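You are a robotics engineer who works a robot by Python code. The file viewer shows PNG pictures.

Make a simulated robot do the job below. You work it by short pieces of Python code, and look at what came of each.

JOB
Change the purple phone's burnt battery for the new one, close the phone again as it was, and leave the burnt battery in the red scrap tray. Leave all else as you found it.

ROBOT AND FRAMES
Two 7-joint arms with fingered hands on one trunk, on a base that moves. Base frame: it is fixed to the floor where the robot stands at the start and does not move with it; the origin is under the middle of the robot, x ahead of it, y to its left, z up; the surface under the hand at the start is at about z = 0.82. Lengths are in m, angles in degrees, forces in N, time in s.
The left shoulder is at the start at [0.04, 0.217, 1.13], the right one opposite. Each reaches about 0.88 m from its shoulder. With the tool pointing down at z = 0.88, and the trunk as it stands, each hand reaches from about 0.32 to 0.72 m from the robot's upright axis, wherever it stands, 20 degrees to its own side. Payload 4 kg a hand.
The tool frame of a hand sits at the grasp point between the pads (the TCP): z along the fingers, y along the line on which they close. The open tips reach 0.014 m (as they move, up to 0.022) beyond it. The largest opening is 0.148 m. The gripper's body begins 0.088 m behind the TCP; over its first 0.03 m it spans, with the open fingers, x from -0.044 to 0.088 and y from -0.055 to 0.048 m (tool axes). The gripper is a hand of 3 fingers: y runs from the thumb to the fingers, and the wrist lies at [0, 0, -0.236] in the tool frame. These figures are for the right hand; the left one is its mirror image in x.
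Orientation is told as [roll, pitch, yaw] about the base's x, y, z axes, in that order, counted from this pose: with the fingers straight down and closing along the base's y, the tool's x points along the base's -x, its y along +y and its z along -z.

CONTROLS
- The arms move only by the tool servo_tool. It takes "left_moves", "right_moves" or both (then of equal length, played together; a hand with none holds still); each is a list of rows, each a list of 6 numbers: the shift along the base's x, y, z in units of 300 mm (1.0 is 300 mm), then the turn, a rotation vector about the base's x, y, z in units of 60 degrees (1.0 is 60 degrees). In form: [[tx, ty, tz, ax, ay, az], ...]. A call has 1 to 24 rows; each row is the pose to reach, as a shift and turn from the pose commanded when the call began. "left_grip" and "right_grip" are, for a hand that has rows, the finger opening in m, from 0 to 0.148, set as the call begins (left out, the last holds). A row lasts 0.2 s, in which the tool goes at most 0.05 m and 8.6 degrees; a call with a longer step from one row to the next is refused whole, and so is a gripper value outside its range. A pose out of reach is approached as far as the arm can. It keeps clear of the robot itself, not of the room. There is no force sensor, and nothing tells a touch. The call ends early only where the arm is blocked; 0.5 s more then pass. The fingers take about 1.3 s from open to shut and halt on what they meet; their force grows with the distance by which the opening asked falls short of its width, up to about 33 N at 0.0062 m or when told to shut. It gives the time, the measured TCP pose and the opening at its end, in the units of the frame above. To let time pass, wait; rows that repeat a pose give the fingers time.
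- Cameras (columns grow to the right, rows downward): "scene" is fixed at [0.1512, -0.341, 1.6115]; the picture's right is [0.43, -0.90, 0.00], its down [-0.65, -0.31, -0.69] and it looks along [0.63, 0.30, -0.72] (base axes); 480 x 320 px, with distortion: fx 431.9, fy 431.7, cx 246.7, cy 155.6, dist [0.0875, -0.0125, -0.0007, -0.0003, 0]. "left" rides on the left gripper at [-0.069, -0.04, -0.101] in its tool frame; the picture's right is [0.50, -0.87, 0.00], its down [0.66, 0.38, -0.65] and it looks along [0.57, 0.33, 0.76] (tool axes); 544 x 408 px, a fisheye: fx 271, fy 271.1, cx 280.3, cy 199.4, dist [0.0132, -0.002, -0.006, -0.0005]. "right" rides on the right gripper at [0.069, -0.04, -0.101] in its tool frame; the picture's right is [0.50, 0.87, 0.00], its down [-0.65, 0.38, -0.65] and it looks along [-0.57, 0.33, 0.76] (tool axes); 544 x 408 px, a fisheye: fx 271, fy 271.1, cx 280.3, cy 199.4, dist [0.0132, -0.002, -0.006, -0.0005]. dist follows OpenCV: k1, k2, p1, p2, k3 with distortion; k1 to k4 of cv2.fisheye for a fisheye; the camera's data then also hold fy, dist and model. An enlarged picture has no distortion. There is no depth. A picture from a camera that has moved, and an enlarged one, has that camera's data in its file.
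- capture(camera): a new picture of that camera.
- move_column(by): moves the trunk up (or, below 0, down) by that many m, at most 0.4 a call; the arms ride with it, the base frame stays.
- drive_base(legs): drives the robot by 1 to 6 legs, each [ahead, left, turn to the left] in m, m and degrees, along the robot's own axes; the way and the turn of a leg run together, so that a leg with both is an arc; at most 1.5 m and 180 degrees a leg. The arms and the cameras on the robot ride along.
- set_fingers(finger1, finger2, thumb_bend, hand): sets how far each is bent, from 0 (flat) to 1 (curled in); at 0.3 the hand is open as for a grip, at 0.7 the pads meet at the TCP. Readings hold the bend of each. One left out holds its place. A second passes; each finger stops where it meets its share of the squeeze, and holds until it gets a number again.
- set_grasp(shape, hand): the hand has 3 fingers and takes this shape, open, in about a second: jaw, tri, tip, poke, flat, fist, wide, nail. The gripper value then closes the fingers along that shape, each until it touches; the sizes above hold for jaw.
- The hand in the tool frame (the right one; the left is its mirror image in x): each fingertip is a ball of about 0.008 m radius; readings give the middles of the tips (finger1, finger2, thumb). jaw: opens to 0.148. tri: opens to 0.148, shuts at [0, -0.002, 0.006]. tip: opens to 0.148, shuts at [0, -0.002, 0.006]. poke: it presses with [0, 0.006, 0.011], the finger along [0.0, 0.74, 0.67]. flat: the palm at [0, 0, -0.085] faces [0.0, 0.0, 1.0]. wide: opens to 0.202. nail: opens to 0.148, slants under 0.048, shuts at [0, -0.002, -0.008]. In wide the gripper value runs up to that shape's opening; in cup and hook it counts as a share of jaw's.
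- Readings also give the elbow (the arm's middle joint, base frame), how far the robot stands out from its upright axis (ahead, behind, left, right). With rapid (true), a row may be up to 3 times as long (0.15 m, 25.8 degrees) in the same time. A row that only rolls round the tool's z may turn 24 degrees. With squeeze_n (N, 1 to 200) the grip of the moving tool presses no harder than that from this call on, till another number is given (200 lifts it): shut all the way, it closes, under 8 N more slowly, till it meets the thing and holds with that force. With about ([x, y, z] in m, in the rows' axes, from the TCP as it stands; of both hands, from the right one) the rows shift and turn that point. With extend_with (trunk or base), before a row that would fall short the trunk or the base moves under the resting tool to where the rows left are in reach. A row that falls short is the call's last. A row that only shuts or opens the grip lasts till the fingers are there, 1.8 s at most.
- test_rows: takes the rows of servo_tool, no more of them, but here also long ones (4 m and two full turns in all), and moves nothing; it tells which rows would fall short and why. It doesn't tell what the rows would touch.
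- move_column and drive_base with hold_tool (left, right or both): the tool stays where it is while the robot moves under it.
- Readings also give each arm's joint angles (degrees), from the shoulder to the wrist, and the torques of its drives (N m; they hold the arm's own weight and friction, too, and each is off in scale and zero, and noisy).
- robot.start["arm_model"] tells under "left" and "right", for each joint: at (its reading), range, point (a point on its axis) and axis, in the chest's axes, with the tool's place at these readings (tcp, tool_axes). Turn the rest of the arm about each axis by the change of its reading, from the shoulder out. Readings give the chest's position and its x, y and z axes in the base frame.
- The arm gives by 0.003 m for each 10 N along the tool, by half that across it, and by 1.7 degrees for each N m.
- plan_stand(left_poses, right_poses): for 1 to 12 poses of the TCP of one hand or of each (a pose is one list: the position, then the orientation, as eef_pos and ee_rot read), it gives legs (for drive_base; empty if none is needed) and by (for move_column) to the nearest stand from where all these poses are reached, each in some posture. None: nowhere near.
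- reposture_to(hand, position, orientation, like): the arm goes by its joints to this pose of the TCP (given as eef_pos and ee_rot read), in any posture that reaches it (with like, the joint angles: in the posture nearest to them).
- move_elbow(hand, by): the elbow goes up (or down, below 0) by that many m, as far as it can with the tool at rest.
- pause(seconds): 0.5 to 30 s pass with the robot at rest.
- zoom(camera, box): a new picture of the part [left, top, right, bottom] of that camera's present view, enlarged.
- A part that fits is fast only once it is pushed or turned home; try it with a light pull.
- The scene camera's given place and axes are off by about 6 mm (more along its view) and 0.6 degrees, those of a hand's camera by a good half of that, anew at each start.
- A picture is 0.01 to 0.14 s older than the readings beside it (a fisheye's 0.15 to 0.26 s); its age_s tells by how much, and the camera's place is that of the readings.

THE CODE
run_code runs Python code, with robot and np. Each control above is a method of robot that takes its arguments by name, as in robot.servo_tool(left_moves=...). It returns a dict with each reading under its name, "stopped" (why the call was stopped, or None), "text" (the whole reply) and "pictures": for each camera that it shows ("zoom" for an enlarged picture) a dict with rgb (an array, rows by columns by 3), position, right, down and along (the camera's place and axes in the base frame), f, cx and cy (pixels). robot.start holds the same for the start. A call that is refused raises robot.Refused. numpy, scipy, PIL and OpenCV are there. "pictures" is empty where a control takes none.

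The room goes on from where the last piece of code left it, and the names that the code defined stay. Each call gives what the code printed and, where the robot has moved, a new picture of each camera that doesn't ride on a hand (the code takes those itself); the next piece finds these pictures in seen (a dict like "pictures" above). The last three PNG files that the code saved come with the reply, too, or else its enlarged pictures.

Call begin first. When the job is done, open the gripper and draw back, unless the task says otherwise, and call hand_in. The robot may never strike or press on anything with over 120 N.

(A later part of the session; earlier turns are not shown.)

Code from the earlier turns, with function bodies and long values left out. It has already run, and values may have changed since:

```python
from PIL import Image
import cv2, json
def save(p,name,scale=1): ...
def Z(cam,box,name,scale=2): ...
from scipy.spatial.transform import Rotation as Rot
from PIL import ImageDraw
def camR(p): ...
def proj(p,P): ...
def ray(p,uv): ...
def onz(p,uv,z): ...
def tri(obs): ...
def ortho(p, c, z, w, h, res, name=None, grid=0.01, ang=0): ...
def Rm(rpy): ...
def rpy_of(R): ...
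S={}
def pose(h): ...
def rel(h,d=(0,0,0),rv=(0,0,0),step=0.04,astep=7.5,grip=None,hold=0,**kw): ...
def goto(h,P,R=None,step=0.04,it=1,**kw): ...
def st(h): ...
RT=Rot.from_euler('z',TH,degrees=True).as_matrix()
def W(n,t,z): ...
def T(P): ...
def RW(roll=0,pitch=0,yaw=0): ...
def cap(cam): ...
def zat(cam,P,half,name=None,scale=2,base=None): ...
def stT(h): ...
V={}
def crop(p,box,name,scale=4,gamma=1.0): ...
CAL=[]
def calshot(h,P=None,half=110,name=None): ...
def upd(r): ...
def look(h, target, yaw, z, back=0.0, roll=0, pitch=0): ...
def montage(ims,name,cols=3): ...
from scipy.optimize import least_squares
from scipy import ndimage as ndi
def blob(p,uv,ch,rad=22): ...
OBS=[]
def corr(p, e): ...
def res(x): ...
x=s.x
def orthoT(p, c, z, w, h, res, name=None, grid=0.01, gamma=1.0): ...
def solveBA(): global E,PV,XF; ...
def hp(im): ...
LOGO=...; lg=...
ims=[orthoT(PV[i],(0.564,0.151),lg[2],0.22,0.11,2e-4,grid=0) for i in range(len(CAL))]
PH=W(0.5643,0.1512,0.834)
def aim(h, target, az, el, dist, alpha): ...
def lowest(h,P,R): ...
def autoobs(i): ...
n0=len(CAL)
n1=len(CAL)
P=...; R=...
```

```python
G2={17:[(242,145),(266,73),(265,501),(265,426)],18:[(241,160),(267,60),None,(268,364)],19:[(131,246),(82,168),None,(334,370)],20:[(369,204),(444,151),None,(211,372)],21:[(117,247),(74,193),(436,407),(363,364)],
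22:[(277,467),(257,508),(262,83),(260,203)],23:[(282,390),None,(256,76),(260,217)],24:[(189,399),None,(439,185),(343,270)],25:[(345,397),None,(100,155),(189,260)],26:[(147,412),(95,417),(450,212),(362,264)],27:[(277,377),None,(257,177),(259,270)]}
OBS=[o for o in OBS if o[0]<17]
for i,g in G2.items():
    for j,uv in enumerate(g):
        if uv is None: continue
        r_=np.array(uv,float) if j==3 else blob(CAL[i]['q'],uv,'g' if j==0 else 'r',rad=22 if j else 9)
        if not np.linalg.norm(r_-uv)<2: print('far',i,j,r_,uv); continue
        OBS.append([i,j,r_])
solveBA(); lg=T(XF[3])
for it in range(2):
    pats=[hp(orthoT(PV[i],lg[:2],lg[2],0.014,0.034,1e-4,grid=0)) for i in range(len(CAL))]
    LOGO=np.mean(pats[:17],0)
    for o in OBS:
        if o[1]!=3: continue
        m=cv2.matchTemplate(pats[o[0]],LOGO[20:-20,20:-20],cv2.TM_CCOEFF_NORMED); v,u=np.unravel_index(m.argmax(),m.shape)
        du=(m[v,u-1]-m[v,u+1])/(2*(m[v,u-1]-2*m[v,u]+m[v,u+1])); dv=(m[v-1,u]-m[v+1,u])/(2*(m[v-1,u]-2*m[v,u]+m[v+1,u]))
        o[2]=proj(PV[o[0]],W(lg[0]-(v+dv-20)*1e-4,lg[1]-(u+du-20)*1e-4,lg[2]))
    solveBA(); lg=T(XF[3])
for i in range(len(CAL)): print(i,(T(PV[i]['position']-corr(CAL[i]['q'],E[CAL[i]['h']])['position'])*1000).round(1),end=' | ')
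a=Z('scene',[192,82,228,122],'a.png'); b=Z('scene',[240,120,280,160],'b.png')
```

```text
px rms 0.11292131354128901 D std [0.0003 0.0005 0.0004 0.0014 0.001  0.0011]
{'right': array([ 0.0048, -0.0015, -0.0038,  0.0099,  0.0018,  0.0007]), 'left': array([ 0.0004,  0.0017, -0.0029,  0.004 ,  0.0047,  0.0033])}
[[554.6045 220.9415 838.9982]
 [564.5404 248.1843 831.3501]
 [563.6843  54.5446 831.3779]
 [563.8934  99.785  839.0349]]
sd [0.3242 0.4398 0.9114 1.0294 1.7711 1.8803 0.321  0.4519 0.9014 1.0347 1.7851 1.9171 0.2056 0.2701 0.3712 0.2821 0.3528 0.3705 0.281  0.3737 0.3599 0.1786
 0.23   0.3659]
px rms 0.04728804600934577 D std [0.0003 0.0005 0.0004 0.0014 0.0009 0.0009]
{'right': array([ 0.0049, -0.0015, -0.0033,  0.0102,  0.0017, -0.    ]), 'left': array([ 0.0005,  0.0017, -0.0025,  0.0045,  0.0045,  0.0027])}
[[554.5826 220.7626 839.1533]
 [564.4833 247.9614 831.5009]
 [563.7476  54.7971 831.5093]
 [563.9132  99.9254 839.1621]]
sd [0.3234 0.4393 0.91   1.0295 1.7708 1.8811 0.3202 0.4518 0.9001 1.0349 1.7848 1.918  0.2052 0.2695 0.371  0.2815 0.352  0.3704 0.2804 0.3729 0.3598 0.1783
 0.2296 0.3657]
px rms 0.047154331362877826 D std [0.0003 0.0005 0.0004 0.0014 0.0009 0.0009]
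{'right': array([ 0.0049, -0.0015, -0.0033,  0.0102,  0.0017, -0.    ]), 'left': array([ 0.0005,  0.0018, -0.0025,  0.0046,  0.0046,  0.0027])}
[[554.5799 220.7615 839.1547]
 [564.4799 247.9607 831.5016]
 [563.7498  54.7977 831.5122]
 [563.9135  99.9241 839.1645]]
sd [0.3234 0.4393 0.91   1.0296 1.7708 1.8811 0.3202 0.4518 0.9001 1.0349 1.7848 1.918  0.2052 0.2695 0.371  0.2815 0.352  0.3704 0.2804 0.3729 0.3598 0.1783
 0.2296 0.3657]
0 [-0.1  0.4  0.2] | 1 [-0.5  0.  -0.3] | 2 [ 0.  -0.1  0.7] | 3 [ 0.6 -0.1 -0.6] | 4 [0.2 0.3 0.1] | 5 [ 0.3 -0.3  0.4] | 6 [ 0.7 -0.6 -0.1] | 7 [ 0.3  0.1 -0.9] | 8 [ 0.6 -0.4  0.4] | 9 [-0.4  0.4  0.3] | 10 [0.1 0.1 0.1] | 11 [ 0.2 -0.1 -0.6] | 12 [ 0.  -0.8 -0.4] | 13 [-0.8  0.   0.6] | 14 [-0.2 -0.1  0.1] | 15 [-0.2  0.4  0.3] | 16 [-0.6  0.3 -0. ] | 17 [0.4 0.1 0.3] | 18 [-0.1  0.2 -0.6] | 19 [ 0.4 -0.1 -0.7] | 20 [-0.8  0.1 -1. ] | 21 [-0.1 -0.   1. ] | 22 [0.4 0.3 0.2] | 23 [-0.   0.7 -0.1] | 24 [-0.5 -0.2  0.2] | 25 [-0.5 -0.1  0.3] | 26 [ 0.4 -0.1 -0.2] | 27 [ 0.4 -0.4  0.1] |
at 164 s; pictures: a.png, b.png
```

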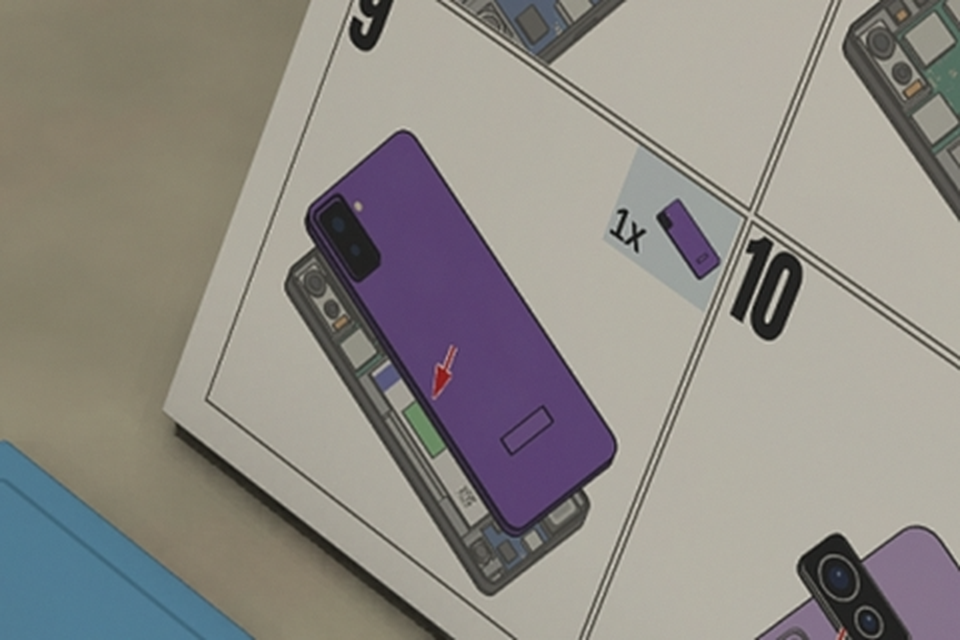

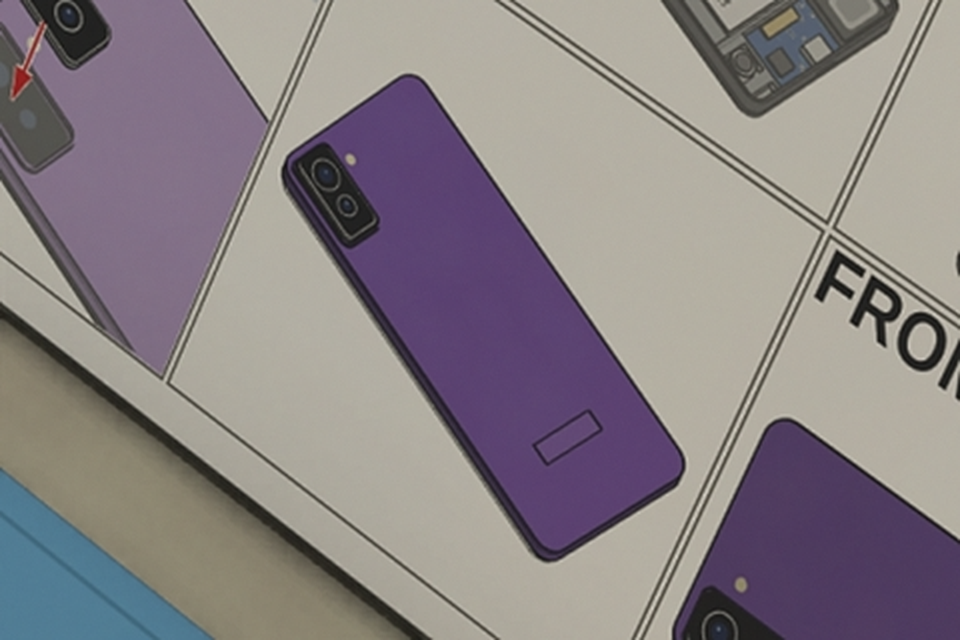

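```python
d=XF[1]-XF[2]; TH=np.degrees(np.arctan2(d[1],d[0]))-90; print(TH)
RT=Rot.from_euler('z',TH,degrees=True).as_matrix()
print(np.array([T(X) for X in XF])*1000)
CC=T((XF[1]+XF[2])/2); ZC=XF[3][2]; print(CC,ZC)
ims=[orthoT(PV[i],CC[:2],ZC,0.2,0.1,1e-4,grid=0) for i in range(len(CAL))]
med=np.median(ims,0); pur=(med[...,0]-med[...,1])
def edges(prof):
    g=np.gradient(ndi.gaussian_filter1d(prof,1)); return g.argmax(),g.argmin()
for u in (600,1000,1400): a,b=edges(pur[:,u-50:u+50].mean(1)); print('n',(500-a)*0.1,(500-b)*0.1)
for v in (300,500): a,b=edges(pur[v-50:v+50].mean(0)); print('t',(1000-a)*0.1,(1000-b)*0.1)
def withpose(q,ref):
    o=dict(q)
    for k in('position','right','down','along'): o[k]=ref[k]
    return o
lw=withpose(V['low1'],PV[27])
def ont(p,uv,t):
    v=T(ray(p,uv)); o=T(p['position']); return o+v*(t-o[1])/v[1]
def onn(p,uv,n):
    v=T(ray(p,uv)); o=T(p['position']); return o+v*(n-o[0])/v[0]
tE=CC[1]-0.083
for v in (820,803,753,722): print(v,ont(lw,(100,v/2),tE)*1000, ont(lw,(100,v/2),tE+0.002)*1000)
print(T(onz(lw,(100,722/2),0.830))*1000,T(onz(lw,(250,628/2),0.830))*1000,T(onz(lw,(250,296/2),0.820))*1000,T(onz(lw,(250,430/2),0.830))*1000)
tb=T(onz(lw,(250,628/2),0.830))[1]; print('block top',ont(lw,(250,680/2),tb)*1000)
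a=orthoT(corr(V['matL'],E['left']),(0.63,0.42),0.830,0.27,0.27,4e-4)
b=orthoT(corr(V['matL2'],E['left']),(0.63,0.42),0.830,0.27,0.27,4e-4)
montage([a,b],'a.png',2)
orthoT(PV[22],CC[:2],0.8335,0.22,0.11,1.5e-4,'b.png')
```

```text
-21.71653926228214
[[553.7417 222.8558 839.1547]
 [563.5387 250.0923 831.5016]
 [563.5387  56.9279 831.5122]
 [563.5318 102.0546 839.1645]]
[0.5635 0.1535 0.8315] 0.8391644620645675
n -43.6 -38.800000000000004
n -43.6 -38.800000000000004
n -44.1 -38.900000000000006
t 83.2 -82.60000000000001
t 83.10000000000001 -82.80000000000001
820 [553.1972  70.5101 839.5405] [553.1252  72.5101 837.8951]
803 [553.1848  70.5101 838.3227] [553.1126  72.5101 836.6624]
753 [553.1479  70.5101 834.7141] [553.0752  72.5101 833.0095]
722 [553.1248  70.5101 832.4563] [553.0519  72.5101 830.724 ]
[553.0214  73.346  830.    ] [535.5733  65.64   830.    ] [536.7972  51.5975 820.    ] [537.2456  50.9944 830.    ]
block top [535.7154  65.64   833.742 ]
at 164 s; pictures: a.png, b.png
```

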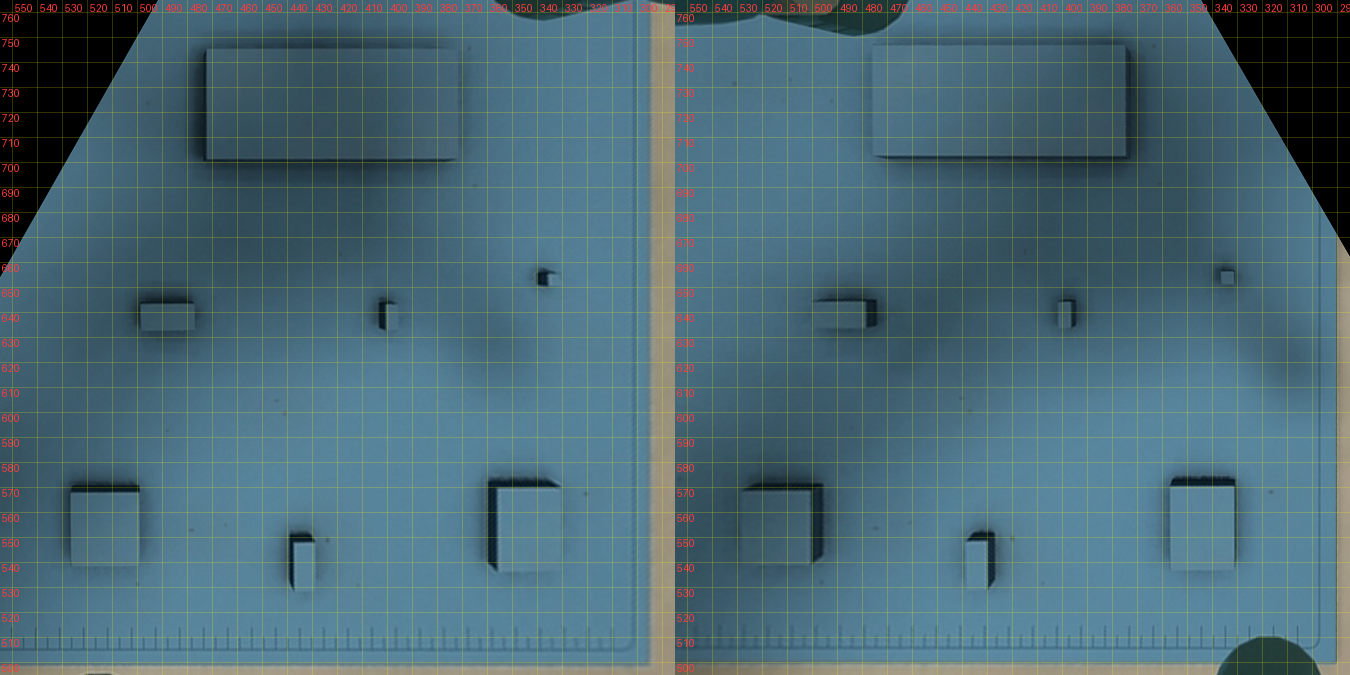

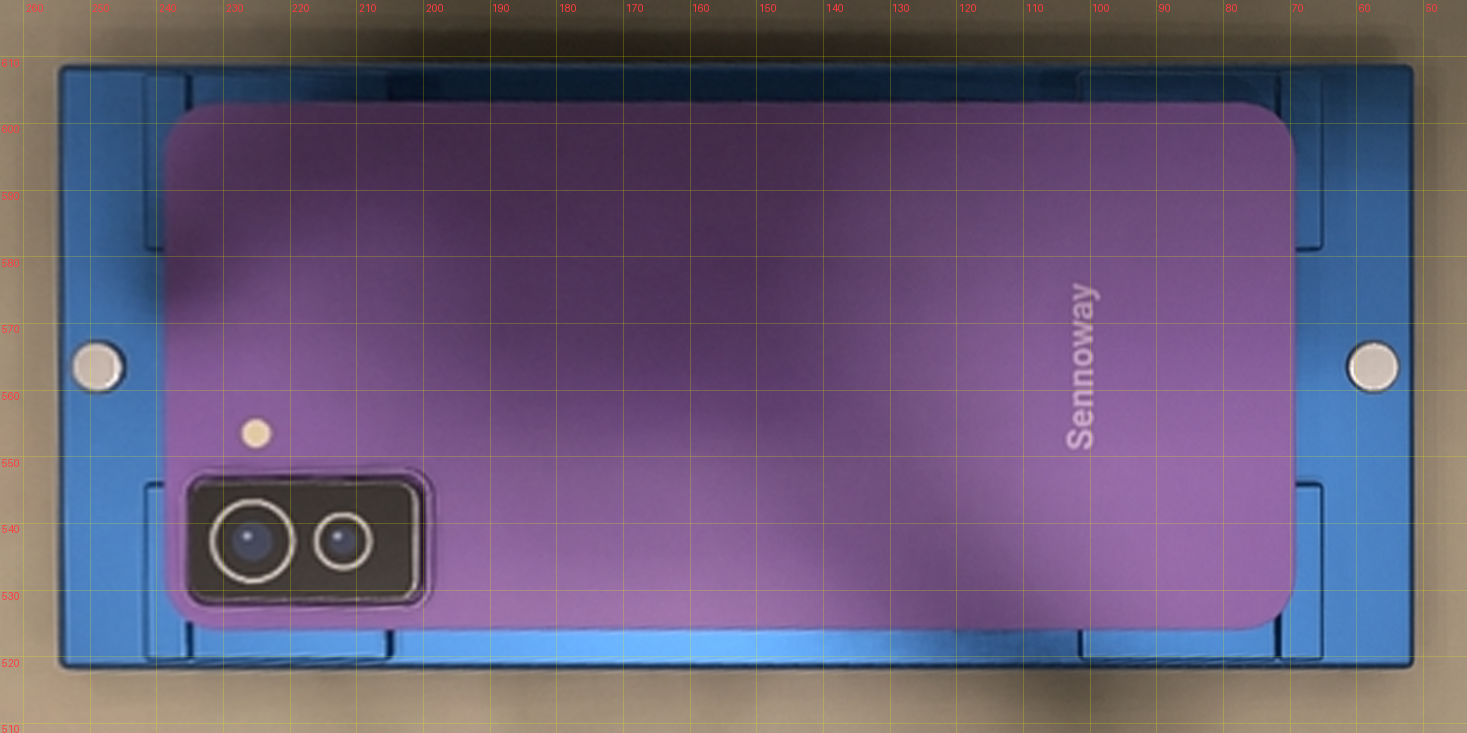

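```python
PH=W(CC[0],CC[1],0.839)
P,R=aim('right',PH,90,20,0.34,30); print(T(P),lowest('right',P,R))
goto('right',P,R); stT('right')
def b_of(r): return 0.3+(0.082-r)/0.185
def fing(h,rf,rt,rf2=None):
    r=upd(robot.set_fingers(finger1=float(b_of(rf)),finger2=float(b_of(rf if rf2 is None else rf2)),thumb_bend=float(b_of(rt)),hand=h))
    t=np.array(S[h+'_fingertips']); print('tips',(t*1000).round(1).tolist(),'r',(np.hypot(t[:,0],t[:,1])*1000).round(1),S[h+'_bend'],S[h+'_grip_width']); return r
goto('left',W(0.540,0.1535,0.93),RW(0,0,90)); stT('left')
fing('left',0.046,0.0704); fing('left',0.030,0.060); fing('left',0.056,0.076)
p=cap('right'); save(p,'a.png',2); save(cap('left'),'b.png',2)
```

```text
[ 0.5634 -0.04    0.9292] [0.8892 0.9683 0.8892 0.9253]
right ntz [ 0.5621 -0.0374  0.9305] rpyT [ 23.2  -33.9   52.82] w 0.1465 q [59.5, 55.9, -56.2, 113.0, -101.8, 85.4, 54.8] t 166.1
left ntz [0.5399 0.1537 0.9315] rpyT [-0.1  -0.2  90.12] w 0.1481 q [92.7, 19.6, -90.7, 111.4, -122.8, 108.7, 56.9] t 168.4
tips [[-40.2, 22.6, 5.5], [40.2, 23.3, 6.6], [-0.5, -71.4, 6.0]] r [46.1 46.5 71.4] [0.49, 0.49, 0.38] 0.089
tips [[-26.8, 15.4, 6.1], [27.3, 15.3, 6.5], [-0.3, -61.5, 5.9]] r [30.9 31.3 61.5] [0.58, 0.58, 0.42] 0.0665
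tips [[-47.9, 28.5, 6.0], [48.2, 27.5, 7.1], [-0.1, -77.3, 6.1]] r [55.7 55.5 77.3] [0.44, 0.44, 0.35] 0.1008
at 173 s; pictures: scene, a.png, b.png
```

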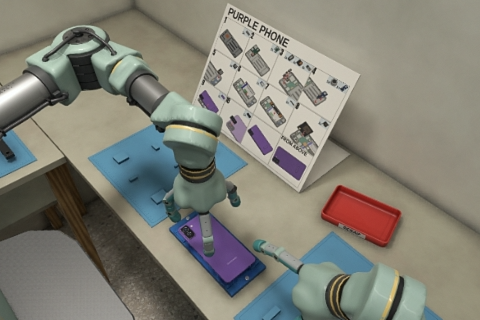

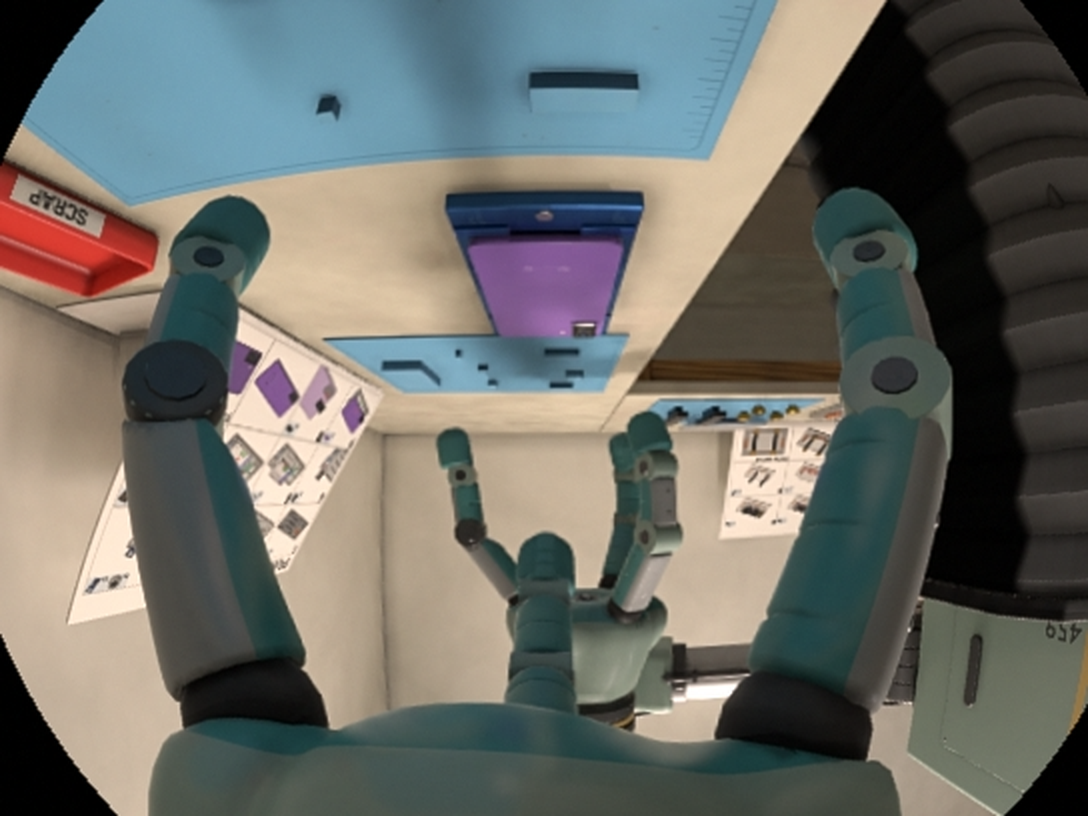

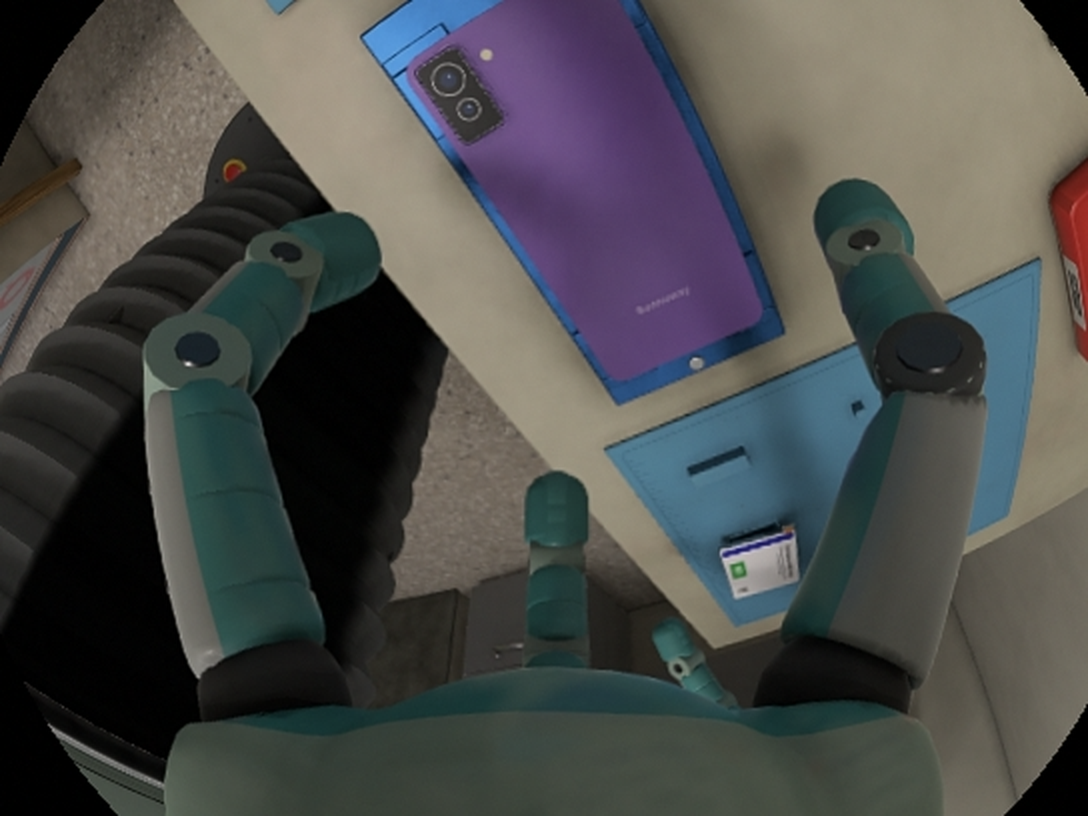

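```python
def hpn(im,s=12):
    g=im.astype(np.float32).mean(2)+4; g=np.log(g); return g-cv2.GaussianBlur(g,(0,0),s)
def mktpl(views,c,z,w,h,res=1e-4):
    return dict(c=np.array([c[0],c[1],z]),w=w,h=h,res=res,im=np.mean([hpn(orthoT(p,c,z,w+0.004,h+0.004,res,grid=0))[20:-20,20:-20] for p in views],0).astype(np.float32))
def inview(p,P,m=3):
    uv=proj(p,P); H,Wd=p['rgb'].shape[:2]
    return bool(np.all(uv>m) and np.all(uv[...,0]<Wd-m) and np.all(uv[...,1]<H-m))
def match(p,tp,c=None,srch=0.003,thr=0.6):
    c=tp['c'] if c is None else c; res=tp['res']
    if not inview(p,np.array([W(c[0]+a*tp['h']/2,c[1]+b*tp['w']/2,c[2]) for a in(-1,1) for b in(-1,1)])): return None
    k=int(round(srch/res)); pat=hpn(orthoT(p,c[:2],c[2],tp['w']+2*k*res,tp['h']+2*k*res,res,grid=0))
    m=cv2.matchTemplate(pat,tp['im'],cv2.TM_CCOEFF_NORMED); v,u=np.unravel_index(m.argmax(),m.shape)
    if m.max()<thr or not(0<u<m.shape[1]-1 and 0<v<m.shape[0]-1): return None
    du=(m[v,u-1]-m[v,u+1])/(2*(m[v,u-1]-2*m[v,u]+m[v,u+1])); dv=(m[v-1,u]-m[v+1,u])/(2*(m[v-1,u]-2*m[v,u]+m[v+1,u]))
    return np.array([c[0]-(v+dv-k)*res,c[1]-(u+du-k)*res,c[2]]),float(m.max())
def locate(h,qs,tps,verbose=True,thr=0.6):
    # returns the camera-frame correction D for pictures taken at one pose
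    D=np.zeros(6)
    for it in range(2):
        ob=[]
        for q in qs:
            p=corr(corr(q,E[h]),D)
            for name,tp in tps.items():
                m=match(p,tp,thr=thr,srch=0.003 if it==0 else 0.0015)
                if m: ob.append((q,W(*tp['c']),proj(p,W(*m[0])),name,m[1]))
        def f(D):
            o=[]
            for q,X,uv,_,_ in ob:
                p=corr(corr(q,E[h]),D); dist=np.linalg.norm(X-p['position'])
                o+=list((proj(p,X)-uv)/p['f']*dist/6e-5)
            return np.array(o+list(D/np.array([5e-4]*3+[1.6e-3]*3)))
        s=least_squares(f,D,x_scale=1e-3,loss='soft_l1',f_scale=2); D=s.x
    if verbose: print('locate',h,[(o[3],round(o[4],2)) for o in ob],'rms mm %.3f'%(np.sqrt(np.mean(s.fun[:-6]**2))*0.06 if ob else -1))
    return D
def truepose(h,q,D):
    p0=corr(q,E[h]); p1=corr(p0,D); dR=camR(p1)@camR(p0).T; P,R=pose(h)
    return p1['position']+dR@(P-p0['position']),dR@R
def fix(h,q,D): return corr(corr(q,E[h]),D)
def seenviews(X): return [p for p in PV[:18] if inview(p,X,25)]
TJ={}; TC={}
for nm,j in(('SL',1),('SR',2)): c=T(XF[j]); TJ[nm]=mktpl(seenviews(XF[j]),c[:2],c[2],0.009,0.009)
c=T(XF[0]); TC['flash']=mktpl(PV[:18],c[:2],c[2],0.007,0.007)
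c=T(XF[3]); TC['logo']=mktpl(PV[:18],c[:2],c[2],0.008,0.028)
def where(h,tps,pts,half=45,**kw):
    p=cap(h); qs=[zat(h,X,half,base=p) for X in pts if inview(p,X,8)]
    D=locate(h,qs,tps,**kw); P,R=truepose(h,p,D)
    print('true',(T(P)*1000).round(2),rpy_of(RT.T@R).round(2),'read',(T(pose(h)[0])*1000).round(1))
    return P,R,D,p,qs
def flip(q,name,gamma=0.8,scale=2):
    a=(np.asarray(q['rgb'])/255.)**gamma*255; Image.fromarray(a.astype(np.uint8)[::-1,::-1]).resize((a.shape[1]*scale,a.shape[0]*scale),Image.BICUBIC).save(name)
goto('left',W(0.5398,CC[1],0.858),RW(0,0,90),step=0.02); upd(robot.pause(seconds=0.6))
P,R,D,p,qs=where('left',{**TJ,**TC},list(XF))
save(p,'a.png',2)
flip(zat('right',W(CC[0],CC[1],0.845),62),'b.png')
```

```text
locate left [('flash', 0.93), ('SR', 0.78), ('logo', 0.93), ('SR', 0.79), ('logo', 0.92)] rms mm 0.019
true [539.65 154.02 855.41] [-0.22 -0.14 90.11] read [539.1 153.5 855. ]
at 175 s; pictures: scene, a.png, b.png
```

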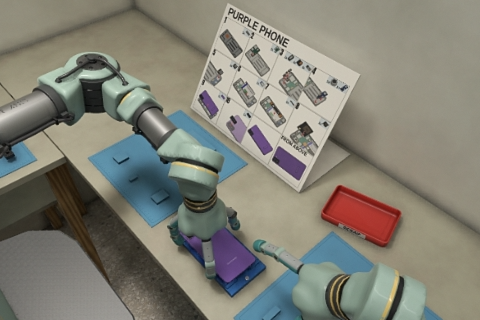

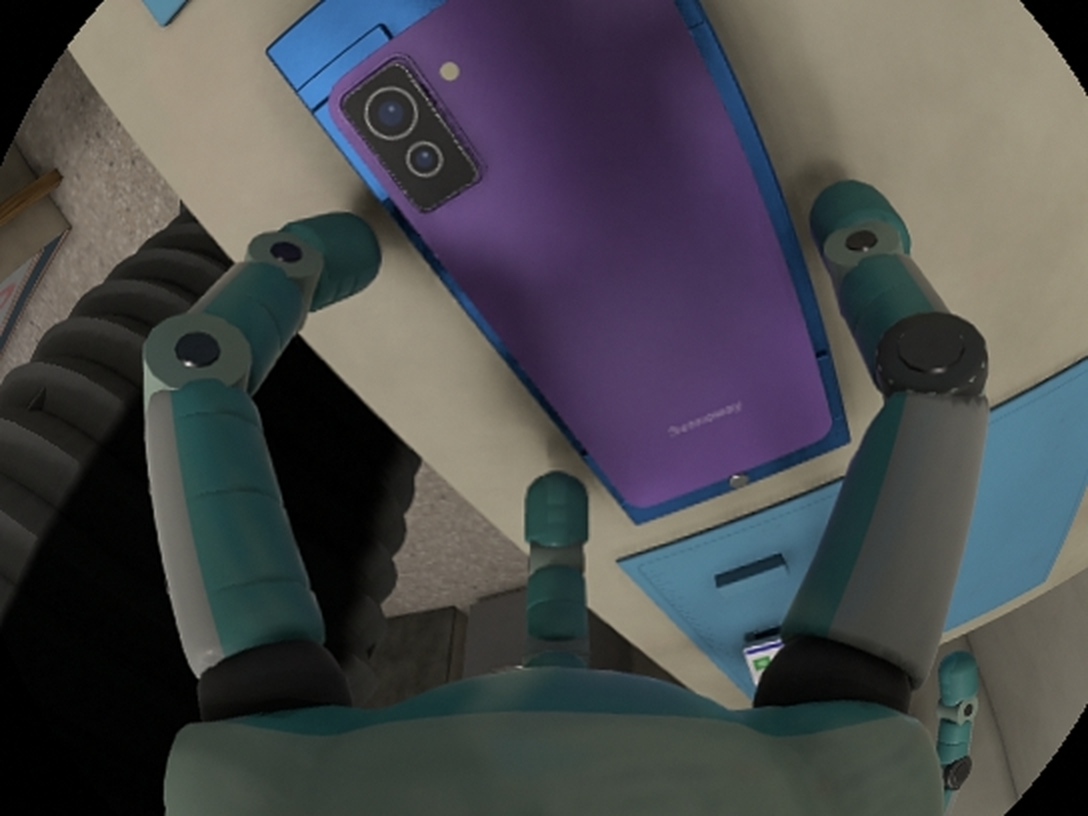

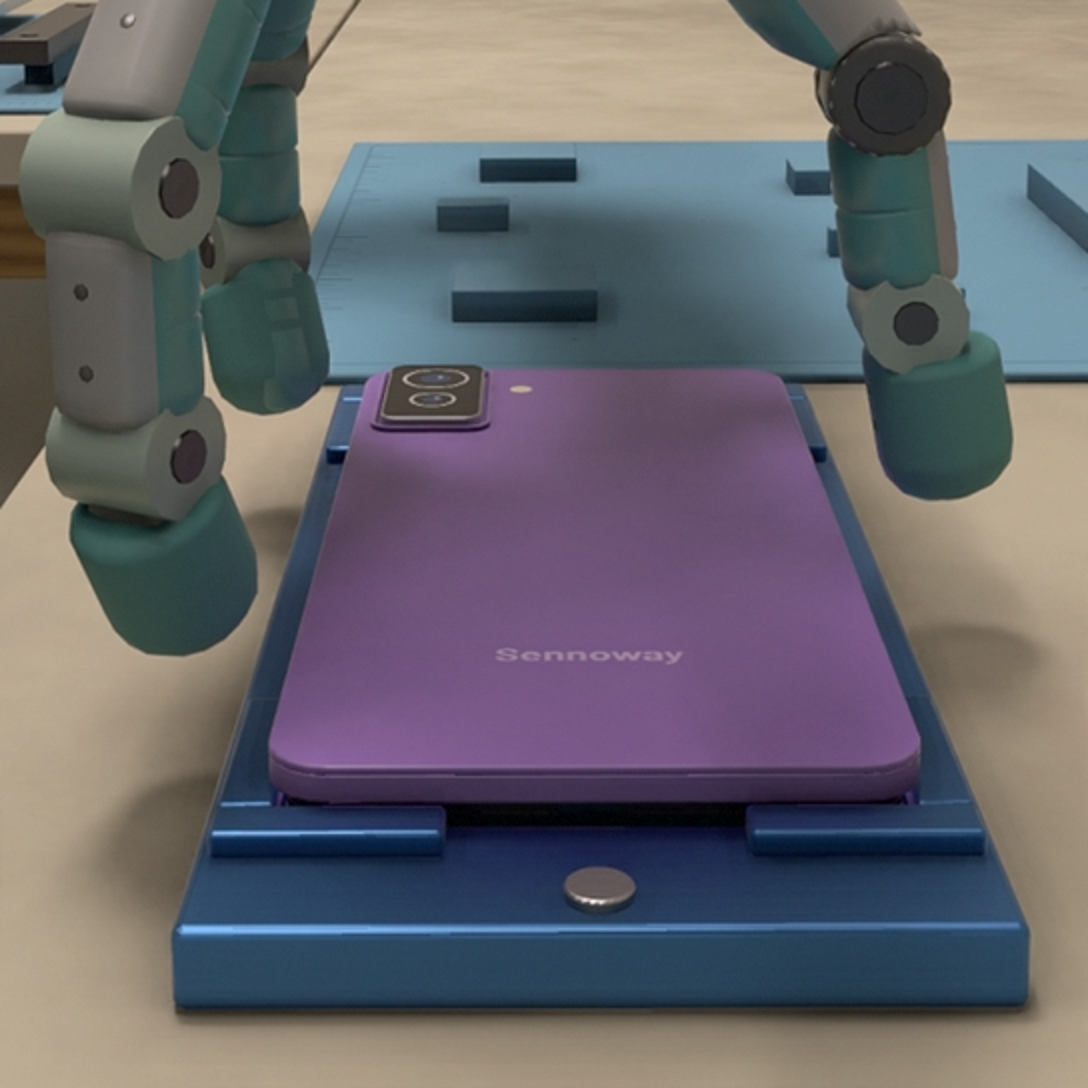

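```python
def overlay(q,balls,name,pts=(),fl=True,scale=2,gamma=0.8,rad=0.008):
    a=((np.asarray(q['rgb'])/255.)**gamma*255).astype(np.uint8); I=Image.fromarray(a).resize((a.shape[1]*scale,a.shape[0]*scale),Image.BICUBIC); Dr=ImageDraw.Draw(I)
    for X in balls:
        v=X-q['position']; v/=np.linalg.norm(v); e1=np.cross(v,[0.3,0.1,1]); e1/=np.linalg.norm(e1); e2=np.cross(v,e1)
        an=np.linspace(0,2*np.pi,48); uv=(proj(q,X+rad*(np.outer(np.cos(an),e1)+np.outer(np.sin(an),e2)))+0.5)*scale
        Dr.line([tuple(x) for x in uv],fill=(255,255,0))
    for L in pts:
        uv=(proj(q,np.array(L))+0.5)*scale; Dr.line([tuple(x) for x in uv],fill=(255,0,0))
    if fl: I=I.rotate(180)
    I.save(name)
def tipsW(h,P=None,R=None):
    if P is None: P,R=pose(h)
    return P+np.array(S[h+'_fingertips'])@R.T
def rect(c,hn,ht,z): return [W(c[0]+a*hn,c[1]+b*ht,z) for a,b in((1,1),(1,-1),(-1,-1),(-1,1),(1,1))]
qs_=zat('right',W(CC[0],CC[1],0.845),62)
DR=locate('right',[qs_],{**TJ,**TC},thr=0.5); print(DR)
overlay(fix('right',qs_,DR),tipsW('left',P,R),'a.png',[rect(CC,0.0387,0.0829,0.8392)])
print(np.array([T(x) for x in tipsW('left',P,R)])*1000)
rel('left',W(0,-0.0004,-0.006),step=0.003); upd(robot.pause(seconds=0.6))
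P,R,D,p,qs=where('left',{**TJ,**TC},list(XF))
```

```text
locate right [('flash', 0.88), ('logo', 0.93)] rms mm 0.016
[ 0.0003  0.0005  0.0003 -0.0001  0.0007  0.0001]
[[511.0872 201.8855 849.4219]
 [512.2701 105.7906 848.0865]
 [616.5756 153.8805 849.8017]]
locate left [('flash', 0.94), ('SR', 0.67), ('logo', 0.91), ('SR', 0.67), ('logo', 0.91)] rms mm 0.026
true [540.25 152.17 850.63] [-0.19 -0.21 90.19] read [540.1 152.  850.2]
at 176 s; pictures: scene, a.png
```

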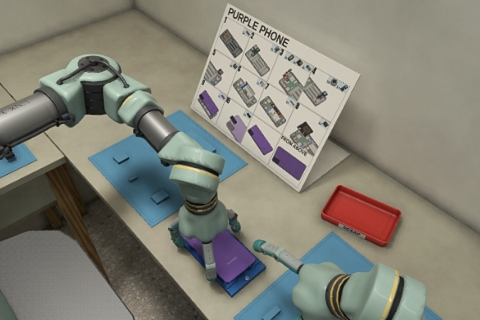

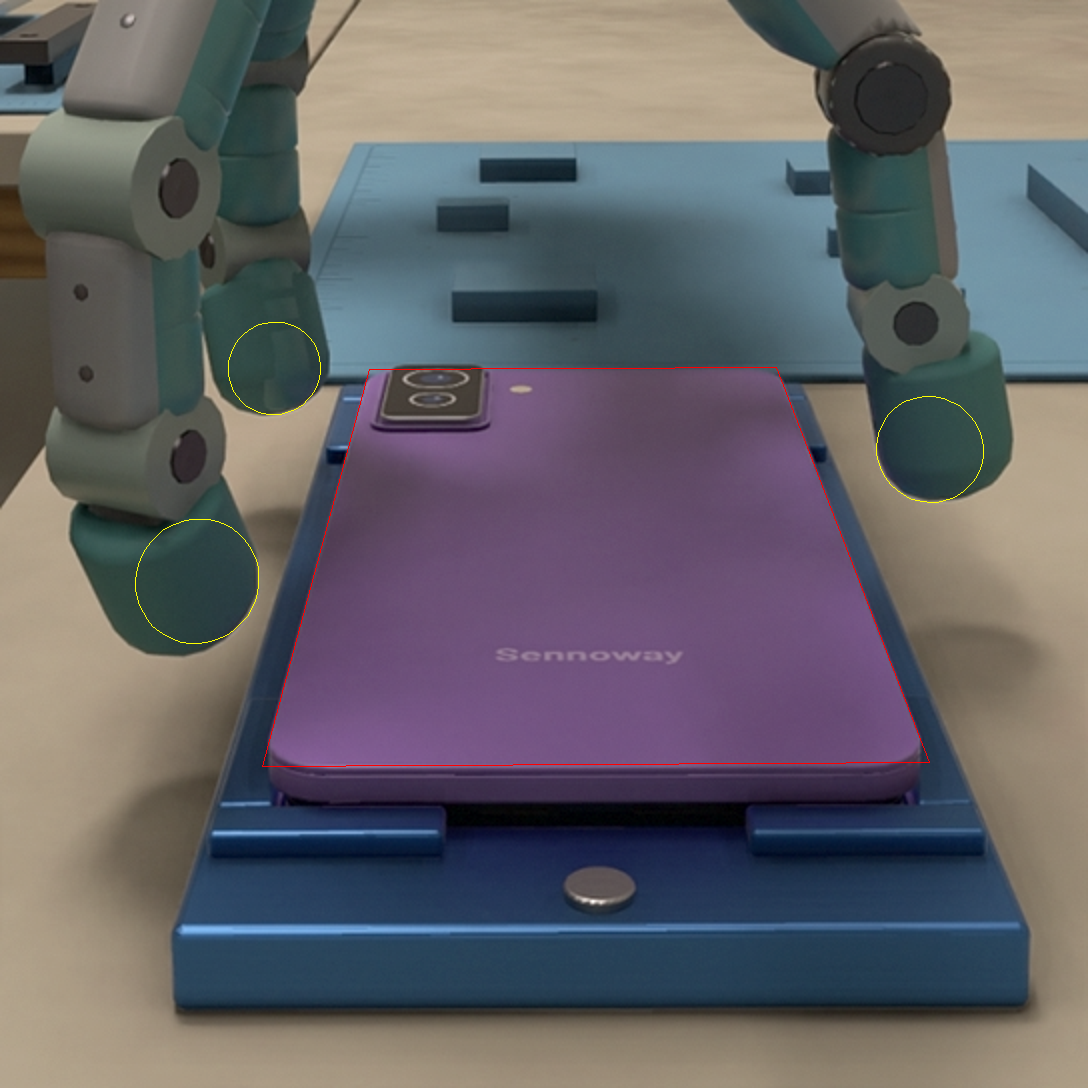

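```python
def servo(h,Pt,Rt,tps,pts,tol=3e-4,atol=0.2,n=8,gain=1.0,half=45,**kw):
    for i in range(n):
        P,R,D,p,qs=where(h,tps,pts,half=half,verbose=False,**kw)
        e=Pt-P; rv=Rot.from_matrix(Rt@R.T).as_rotvec(degrees=True)
        if np.abs(T(e)).max()<tol and np.abs(rv).max()<atol: break
        if i==n-1: print('not converged'); break
        rel(h,e*gain,rv*gain,step=0.003,hold=2); upd(robot.pause(seconds=0.5))
    return P,R,D,p,qs
ALL={**TJ,**TC}
out=servo('left',W(0.5398,CC[1],0.8480),RW(0,0,90),ALL,list(XF))
print()
out=servo('left',W(0.5398,CC[1],0.8445),RW(0,0,90),ALL,list(XF))
P,R=out[:2]
qs_=zat('right',W(CC[0],CC[1],0.845),62)
overlay(fix('right',qs_,locate('right',[qs_],ALL)),tipsW('left',P,R),'a.png',[rect(CC,0.0387,0.0829,0.8392)])
```

```text
true [540.25 152.17 850.63] [-0.19 -0.21 90.2 ] read [540.1 152.  850.2]
true [539.26 154.94 847.02] [ 0.19  0.19 90.14] read [538.9 154.2 846.5]
true [538.61 151.73 847.23] [ 0.3  -0.   89.63] read [538.4 152.3 846.9]
true [539.85 153.5  848.83] [-0.23 -0.11 90.09] read [540.8 153.9 848.6]
true [540.14 153.73 847.73] [ 0.01  0.36 90.17] read [540.3 153.8 848.2]
true [538.53 154.17 847.95] [-0.36 -0.11 90.09] read [539.4 153.6 847.6]
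true [541.   154.64 849.47] [ 0.5  -0.28 89.66] read [540.8 154.6 848.9]
true [540.91 151.49 847.4 ] [-0.09  0.44 89.97] read [541.1 152.2 846.9]
not converged

true [540.91 151.49 847.4 ] [-0.09  0.44 89.97] read [541.1 152.2 846.9]
true [537.39 152.43 845.26] [-0.36  0.06 89.96] read [538.1 152.6 844.3]
true [541.25 153.98 843.21] [ 0.25 -0.37 89.89] read [542.1 154.  842.5]
true [541.24 155.5  844.76] [ 0.09  0.19 90.07] read [541.2 154.9 844.6]
true [539.82 152.27 843.92] [-0.22 -0.14 90.22] read [539.3 151.8 843.9]
true [539.9  153.32 844.84] [ 0.29  0.07 90.08] read [539.5 152.7 844.5]
true [538.02 154.22 846.61] [-0.01 -0.23 89.96] read [537.9 154.3 845.7]
true [540.61 153.69 841.95] [-0.33  0.07 89.87] read [540.  154.2 841.5]
not converged
locate right [('flash', 0.87), ('logo', 0.93)] rms mm 0.010
at 194 s; pictures: scene, a.png
```

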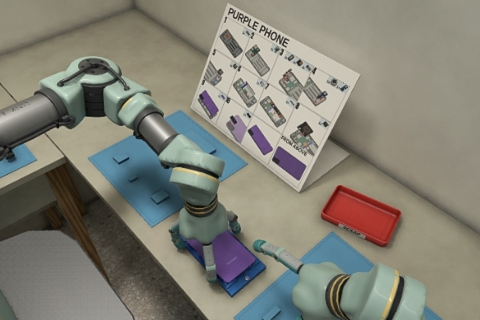

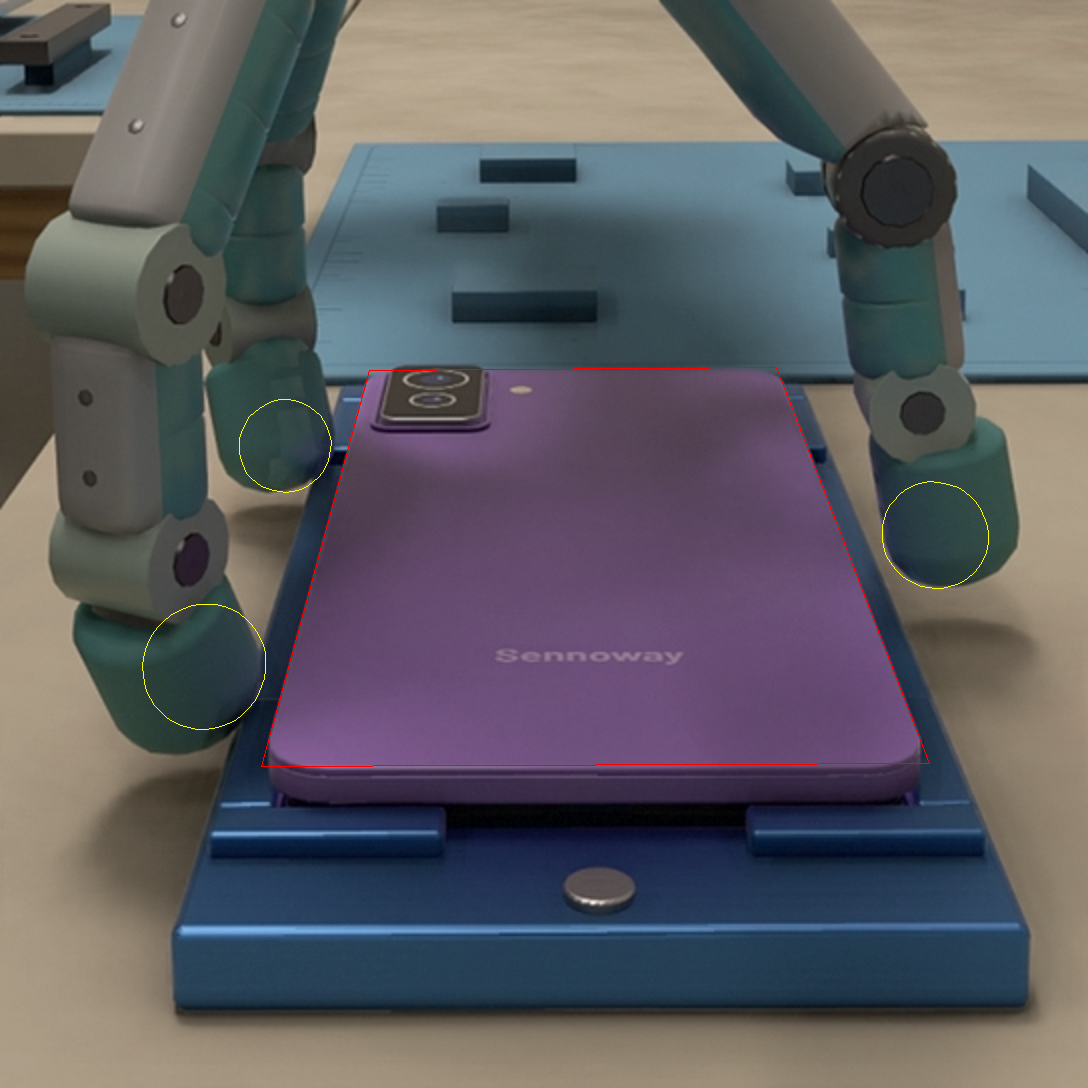

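```python
rel('left',W(0,0,0.018),step=0.006); upd(robot.pause(seconds=0.6))
def tp_(h='left',tps=None,pts=None):
    p=cap(h); qs=[zat(h,X,45,base=p) for X in (pts or [XF[0],XF[3]]) if inview(p,X,8)]
    D=locate(h,qs,tps or ALL,verbose=False); P,R=truepose(h,p,D); return np.concatenate([T(P)*1000,rpy_of(RT.T@R)])
print('start',tp_().round(2))
for i in range(3): upd(robot.pause(seconds=1)); print('pause',tp_().round(2))
for i in range(5): rel('left',hold=2); print('zero ',tp_().round(2),S['time'],S['chest position'])
for i in range(6): rel('left',W(0.0003,0,0),hold=2); print('n+0.3',tp_().round(2))
for i in range(6): rel('left',W(0,0,-0.0005),hold=2); print('z-0.5',tp_().round(2))
```

```text
start [540.99 152.65 860.72  -0.33   0.07  90.  ]
pause [540.97 152.55 860.65  -0.33   0.07  90.  ]
pause [540.98 152.57 860.64  -0.33   0.07  90.  ]
pause [540.99 152.58 860.65  -0.33   0.07  90.  ]
zero  [540.97 152.58 860.65  -0.33   0.07  90.  ] 199.7 [0.1609, 0.0643, 1.1551]
zero  [540.99 152.58 860.65  -0.33   0.07  90.  ] 200.4 [0.1609, 0.0643, 1.1551]
zero  [540.99 152.58 860.65  -0.33   0.07  90.  ] 201.1 [0.1609, 0.0643, 1.1551]
zero  [540.99 152.58 860.65  -0.33   0.08  90.  ] 201.8 [0.1609, 0.0643, 1.1551]
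zero  [540.99 152.58 860.65  -0.33   0.07  90.  ] 202.5 [0.1609, 0.0643, 1.1551]
n+0.3 [540.98 152.58 860.65  -0.33   0.07  90.  ]
n+0.3 [541.18 152.56 860.68  -0.31   0.09  90.03]
n+0.3 [540.75 153.71 861.3   -0.25   0.1   89.99]
n+0.3 [541.31 152.81 859.74  -0.25   0.1   89.98]
n+0.3 [541.87 153.26 859.7   -0.29   0.11  90.  ]
n+0.3 [541.86 153.26 859.7   -0.29   0.11  90.  ]
z-0.5 [541.94 153.25 859.72  -0.29   0.11  89.99]
z-0.5 [542.52 152.02 859.3   -0.27  -0.02  89.95]
z-0.5 [542.2  152.06 858.9   -0.28  -0.02  89.93]
z-0.5 [542.73 154.28 858.36  -0.3   -0.06  90.12]
z-0.5 [542.73 154.46 857.76  -0.28  -0.08  90.24]
z-0.5 [542.78 154.22 857.55  -0.3   -0.09  90.21]
at 211 s; pictures: scene, 417_zoom.png, 420_zoom.png, 421_zoom.png
```

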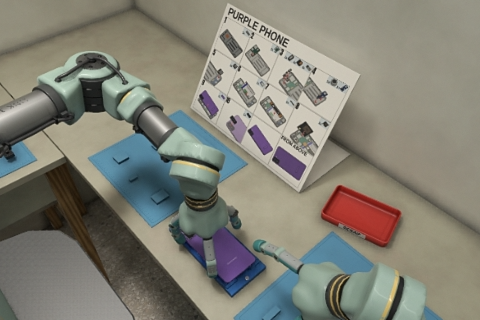

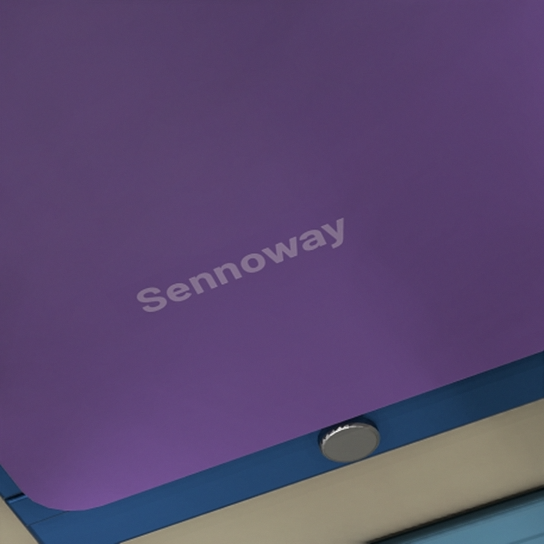

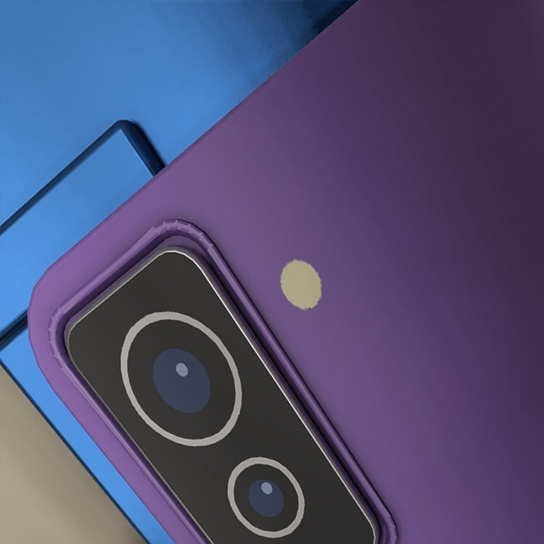

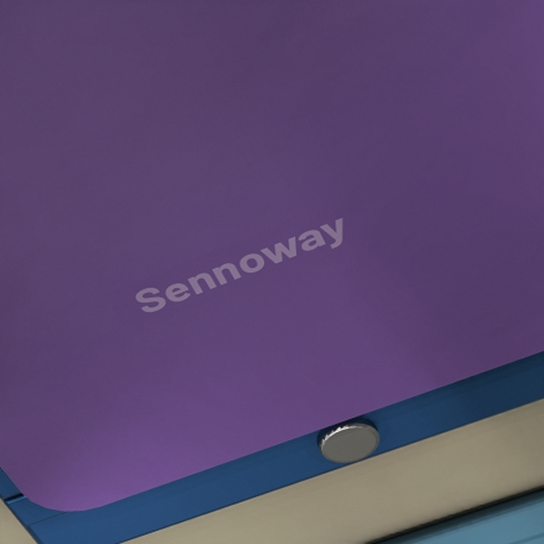

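```python
def col(by):
    return upd(robot.move_column(by=float(by)))
print(tp_().round(2))
for by in [0.003,-0.001,-0.001,-0.0005,-0.0005,-0.002,0.002]:
    try:
        col(by); print(by,tp_().round(2),S['time'],S['chest position'])
    except Exception as e: print(by,e)
Image.new('RGB',(8,8)).save('a.png')
```

```text
[542.78 154.22 857.55  -0.3   -0.09  90.21]
0.003 [543.62 152.05 861.25  -0.27   0.03  90.18] 211.8 [0.1606, 0.0646, 1.1585]
-0.001 [543.17 153.7  860.28  -0.33   0.05  90.1 ] 212.5 [0.1606, 0.0645, 1.1585]
-0.001 [543.07 153.85 859.02  -0.32   0.01  90.08] 213.2 [0.1606, 0.0645, 1.1585]
-0.0005 [542.03 153.01 859.02  -0.36  -0.07  90.09] 213.8 [0.16, 0.0656, 1.1562]
-0.0005 [541.84 153.54 858.35  -0.37  -0.13  90.08] 214.3 [0.1599, 0.0656, 1.1562]
-0.002 [543.38 153.39 855.03  -0.21  -0.01  90.03] 215.1 [0.16, 0.0643, 1.1543]
0.002 [543.33 154.35 855.7   -0.22  -0.18  89.94] 215.7 [0.1599, 0.0643, 1.1543]
at 216 s; pictures: scene, a.png
```

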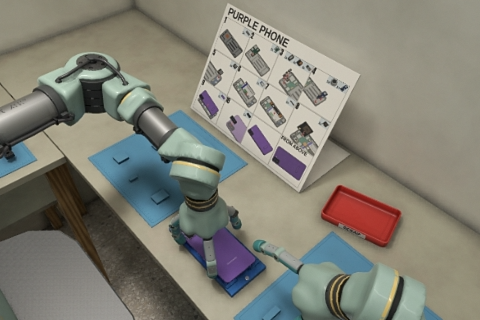

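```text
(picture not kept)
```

```python
def settle(h,meas,tol,atol=(0.4,0.4,0.3),n=25,gain=0.5,verbose=True,**kw):
    # meas() -> (error in world xyz, error rotvec deg, extra)
    for i in range(n):
        e,rv,ex=meas(); eT=T(e); rT=T(rv)
        ok=np.all(np.abs(eT)<=tol) and np.all(np.abs(rT)<=atol)
        if verbose and (ok or i==0 or i==n-1): print(i,'err',(eT*1000).round(2),rT.round(2),'OK' if ok else '')
        if ok or i==n-1: return ok,ex
        g=np.where(np.abs(eT)>0.002,(np.abs(eT)-0.001)/np.maximum(np.abs(eT),1e-9),gain); ga=np.where(np.abs(rT)>0.8,0.85,0.35)
        r=rel(h,RT@(eT*g),RT@(rT*ga),step=0.003,hold=2,**kw); upd(robot.pause(seconds=0.5))
def handmeas(h,Pt,Rt,tps,pts,half=45):
    def m():
        p=cap(h); qs=[zat(h,X,half,base=p) for X in pts if inview(p,X,8)]
        D=locate(h,qs,tps,verbose=False); P,R=truepose(h,p,D)
        return Pt-P,Rot.from_matrix(Rt@R.T).as_rotvec(degrees=True),(P,R,D,p,qs)
    return m
ok,(P,R,D,p,qs)=settle('left',handmeas('left',W(0.5398,CC[1],0.8443),RW(0,0,90),ALL,[XF[0],XF[3]]),np.array([8e-4,8e-4,4e-4]),squeeze_n=15)
fing('left',0.049,0.072)
P,R,D,p,qs=where('left',ALL,[XF[0],XF[3]])
qs_=zat('right',W(CC[0],CC[1],0.845),62)
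overlay(fix('right',qs_,locate('right',[qs_],ALL)),tipsW('left',P,R),'a.png',[rect(CC,0.0387,0.0829,0.8392)])
```

```text
0 err [ -3.52  -0.84 -11.4 ] [-0.18  0.22  0.06] 
15 err [0.26 0.32 0.34] [-0.01  0.27 -0.09] OK
tips [[-43.5, 25.9, 5.8], [44.0, 25.5, 6.3], [0.4, -77.1, 6.4]] r [50.6 50.9 77.1] [0.47, 0.47, 0.36] 0.0961
locate left [('flash', 0.93), ('logo', 0.92)] rms mm 0.007
true [538.43 151.76 843.91] [-0.32  0.05 89.89] read [537.8 152.5 843.6]
locate right [('flash', 0.87), ('logo', 0.92)] rms mm 0.013
at 236 s; pictures: scene, a.png
```

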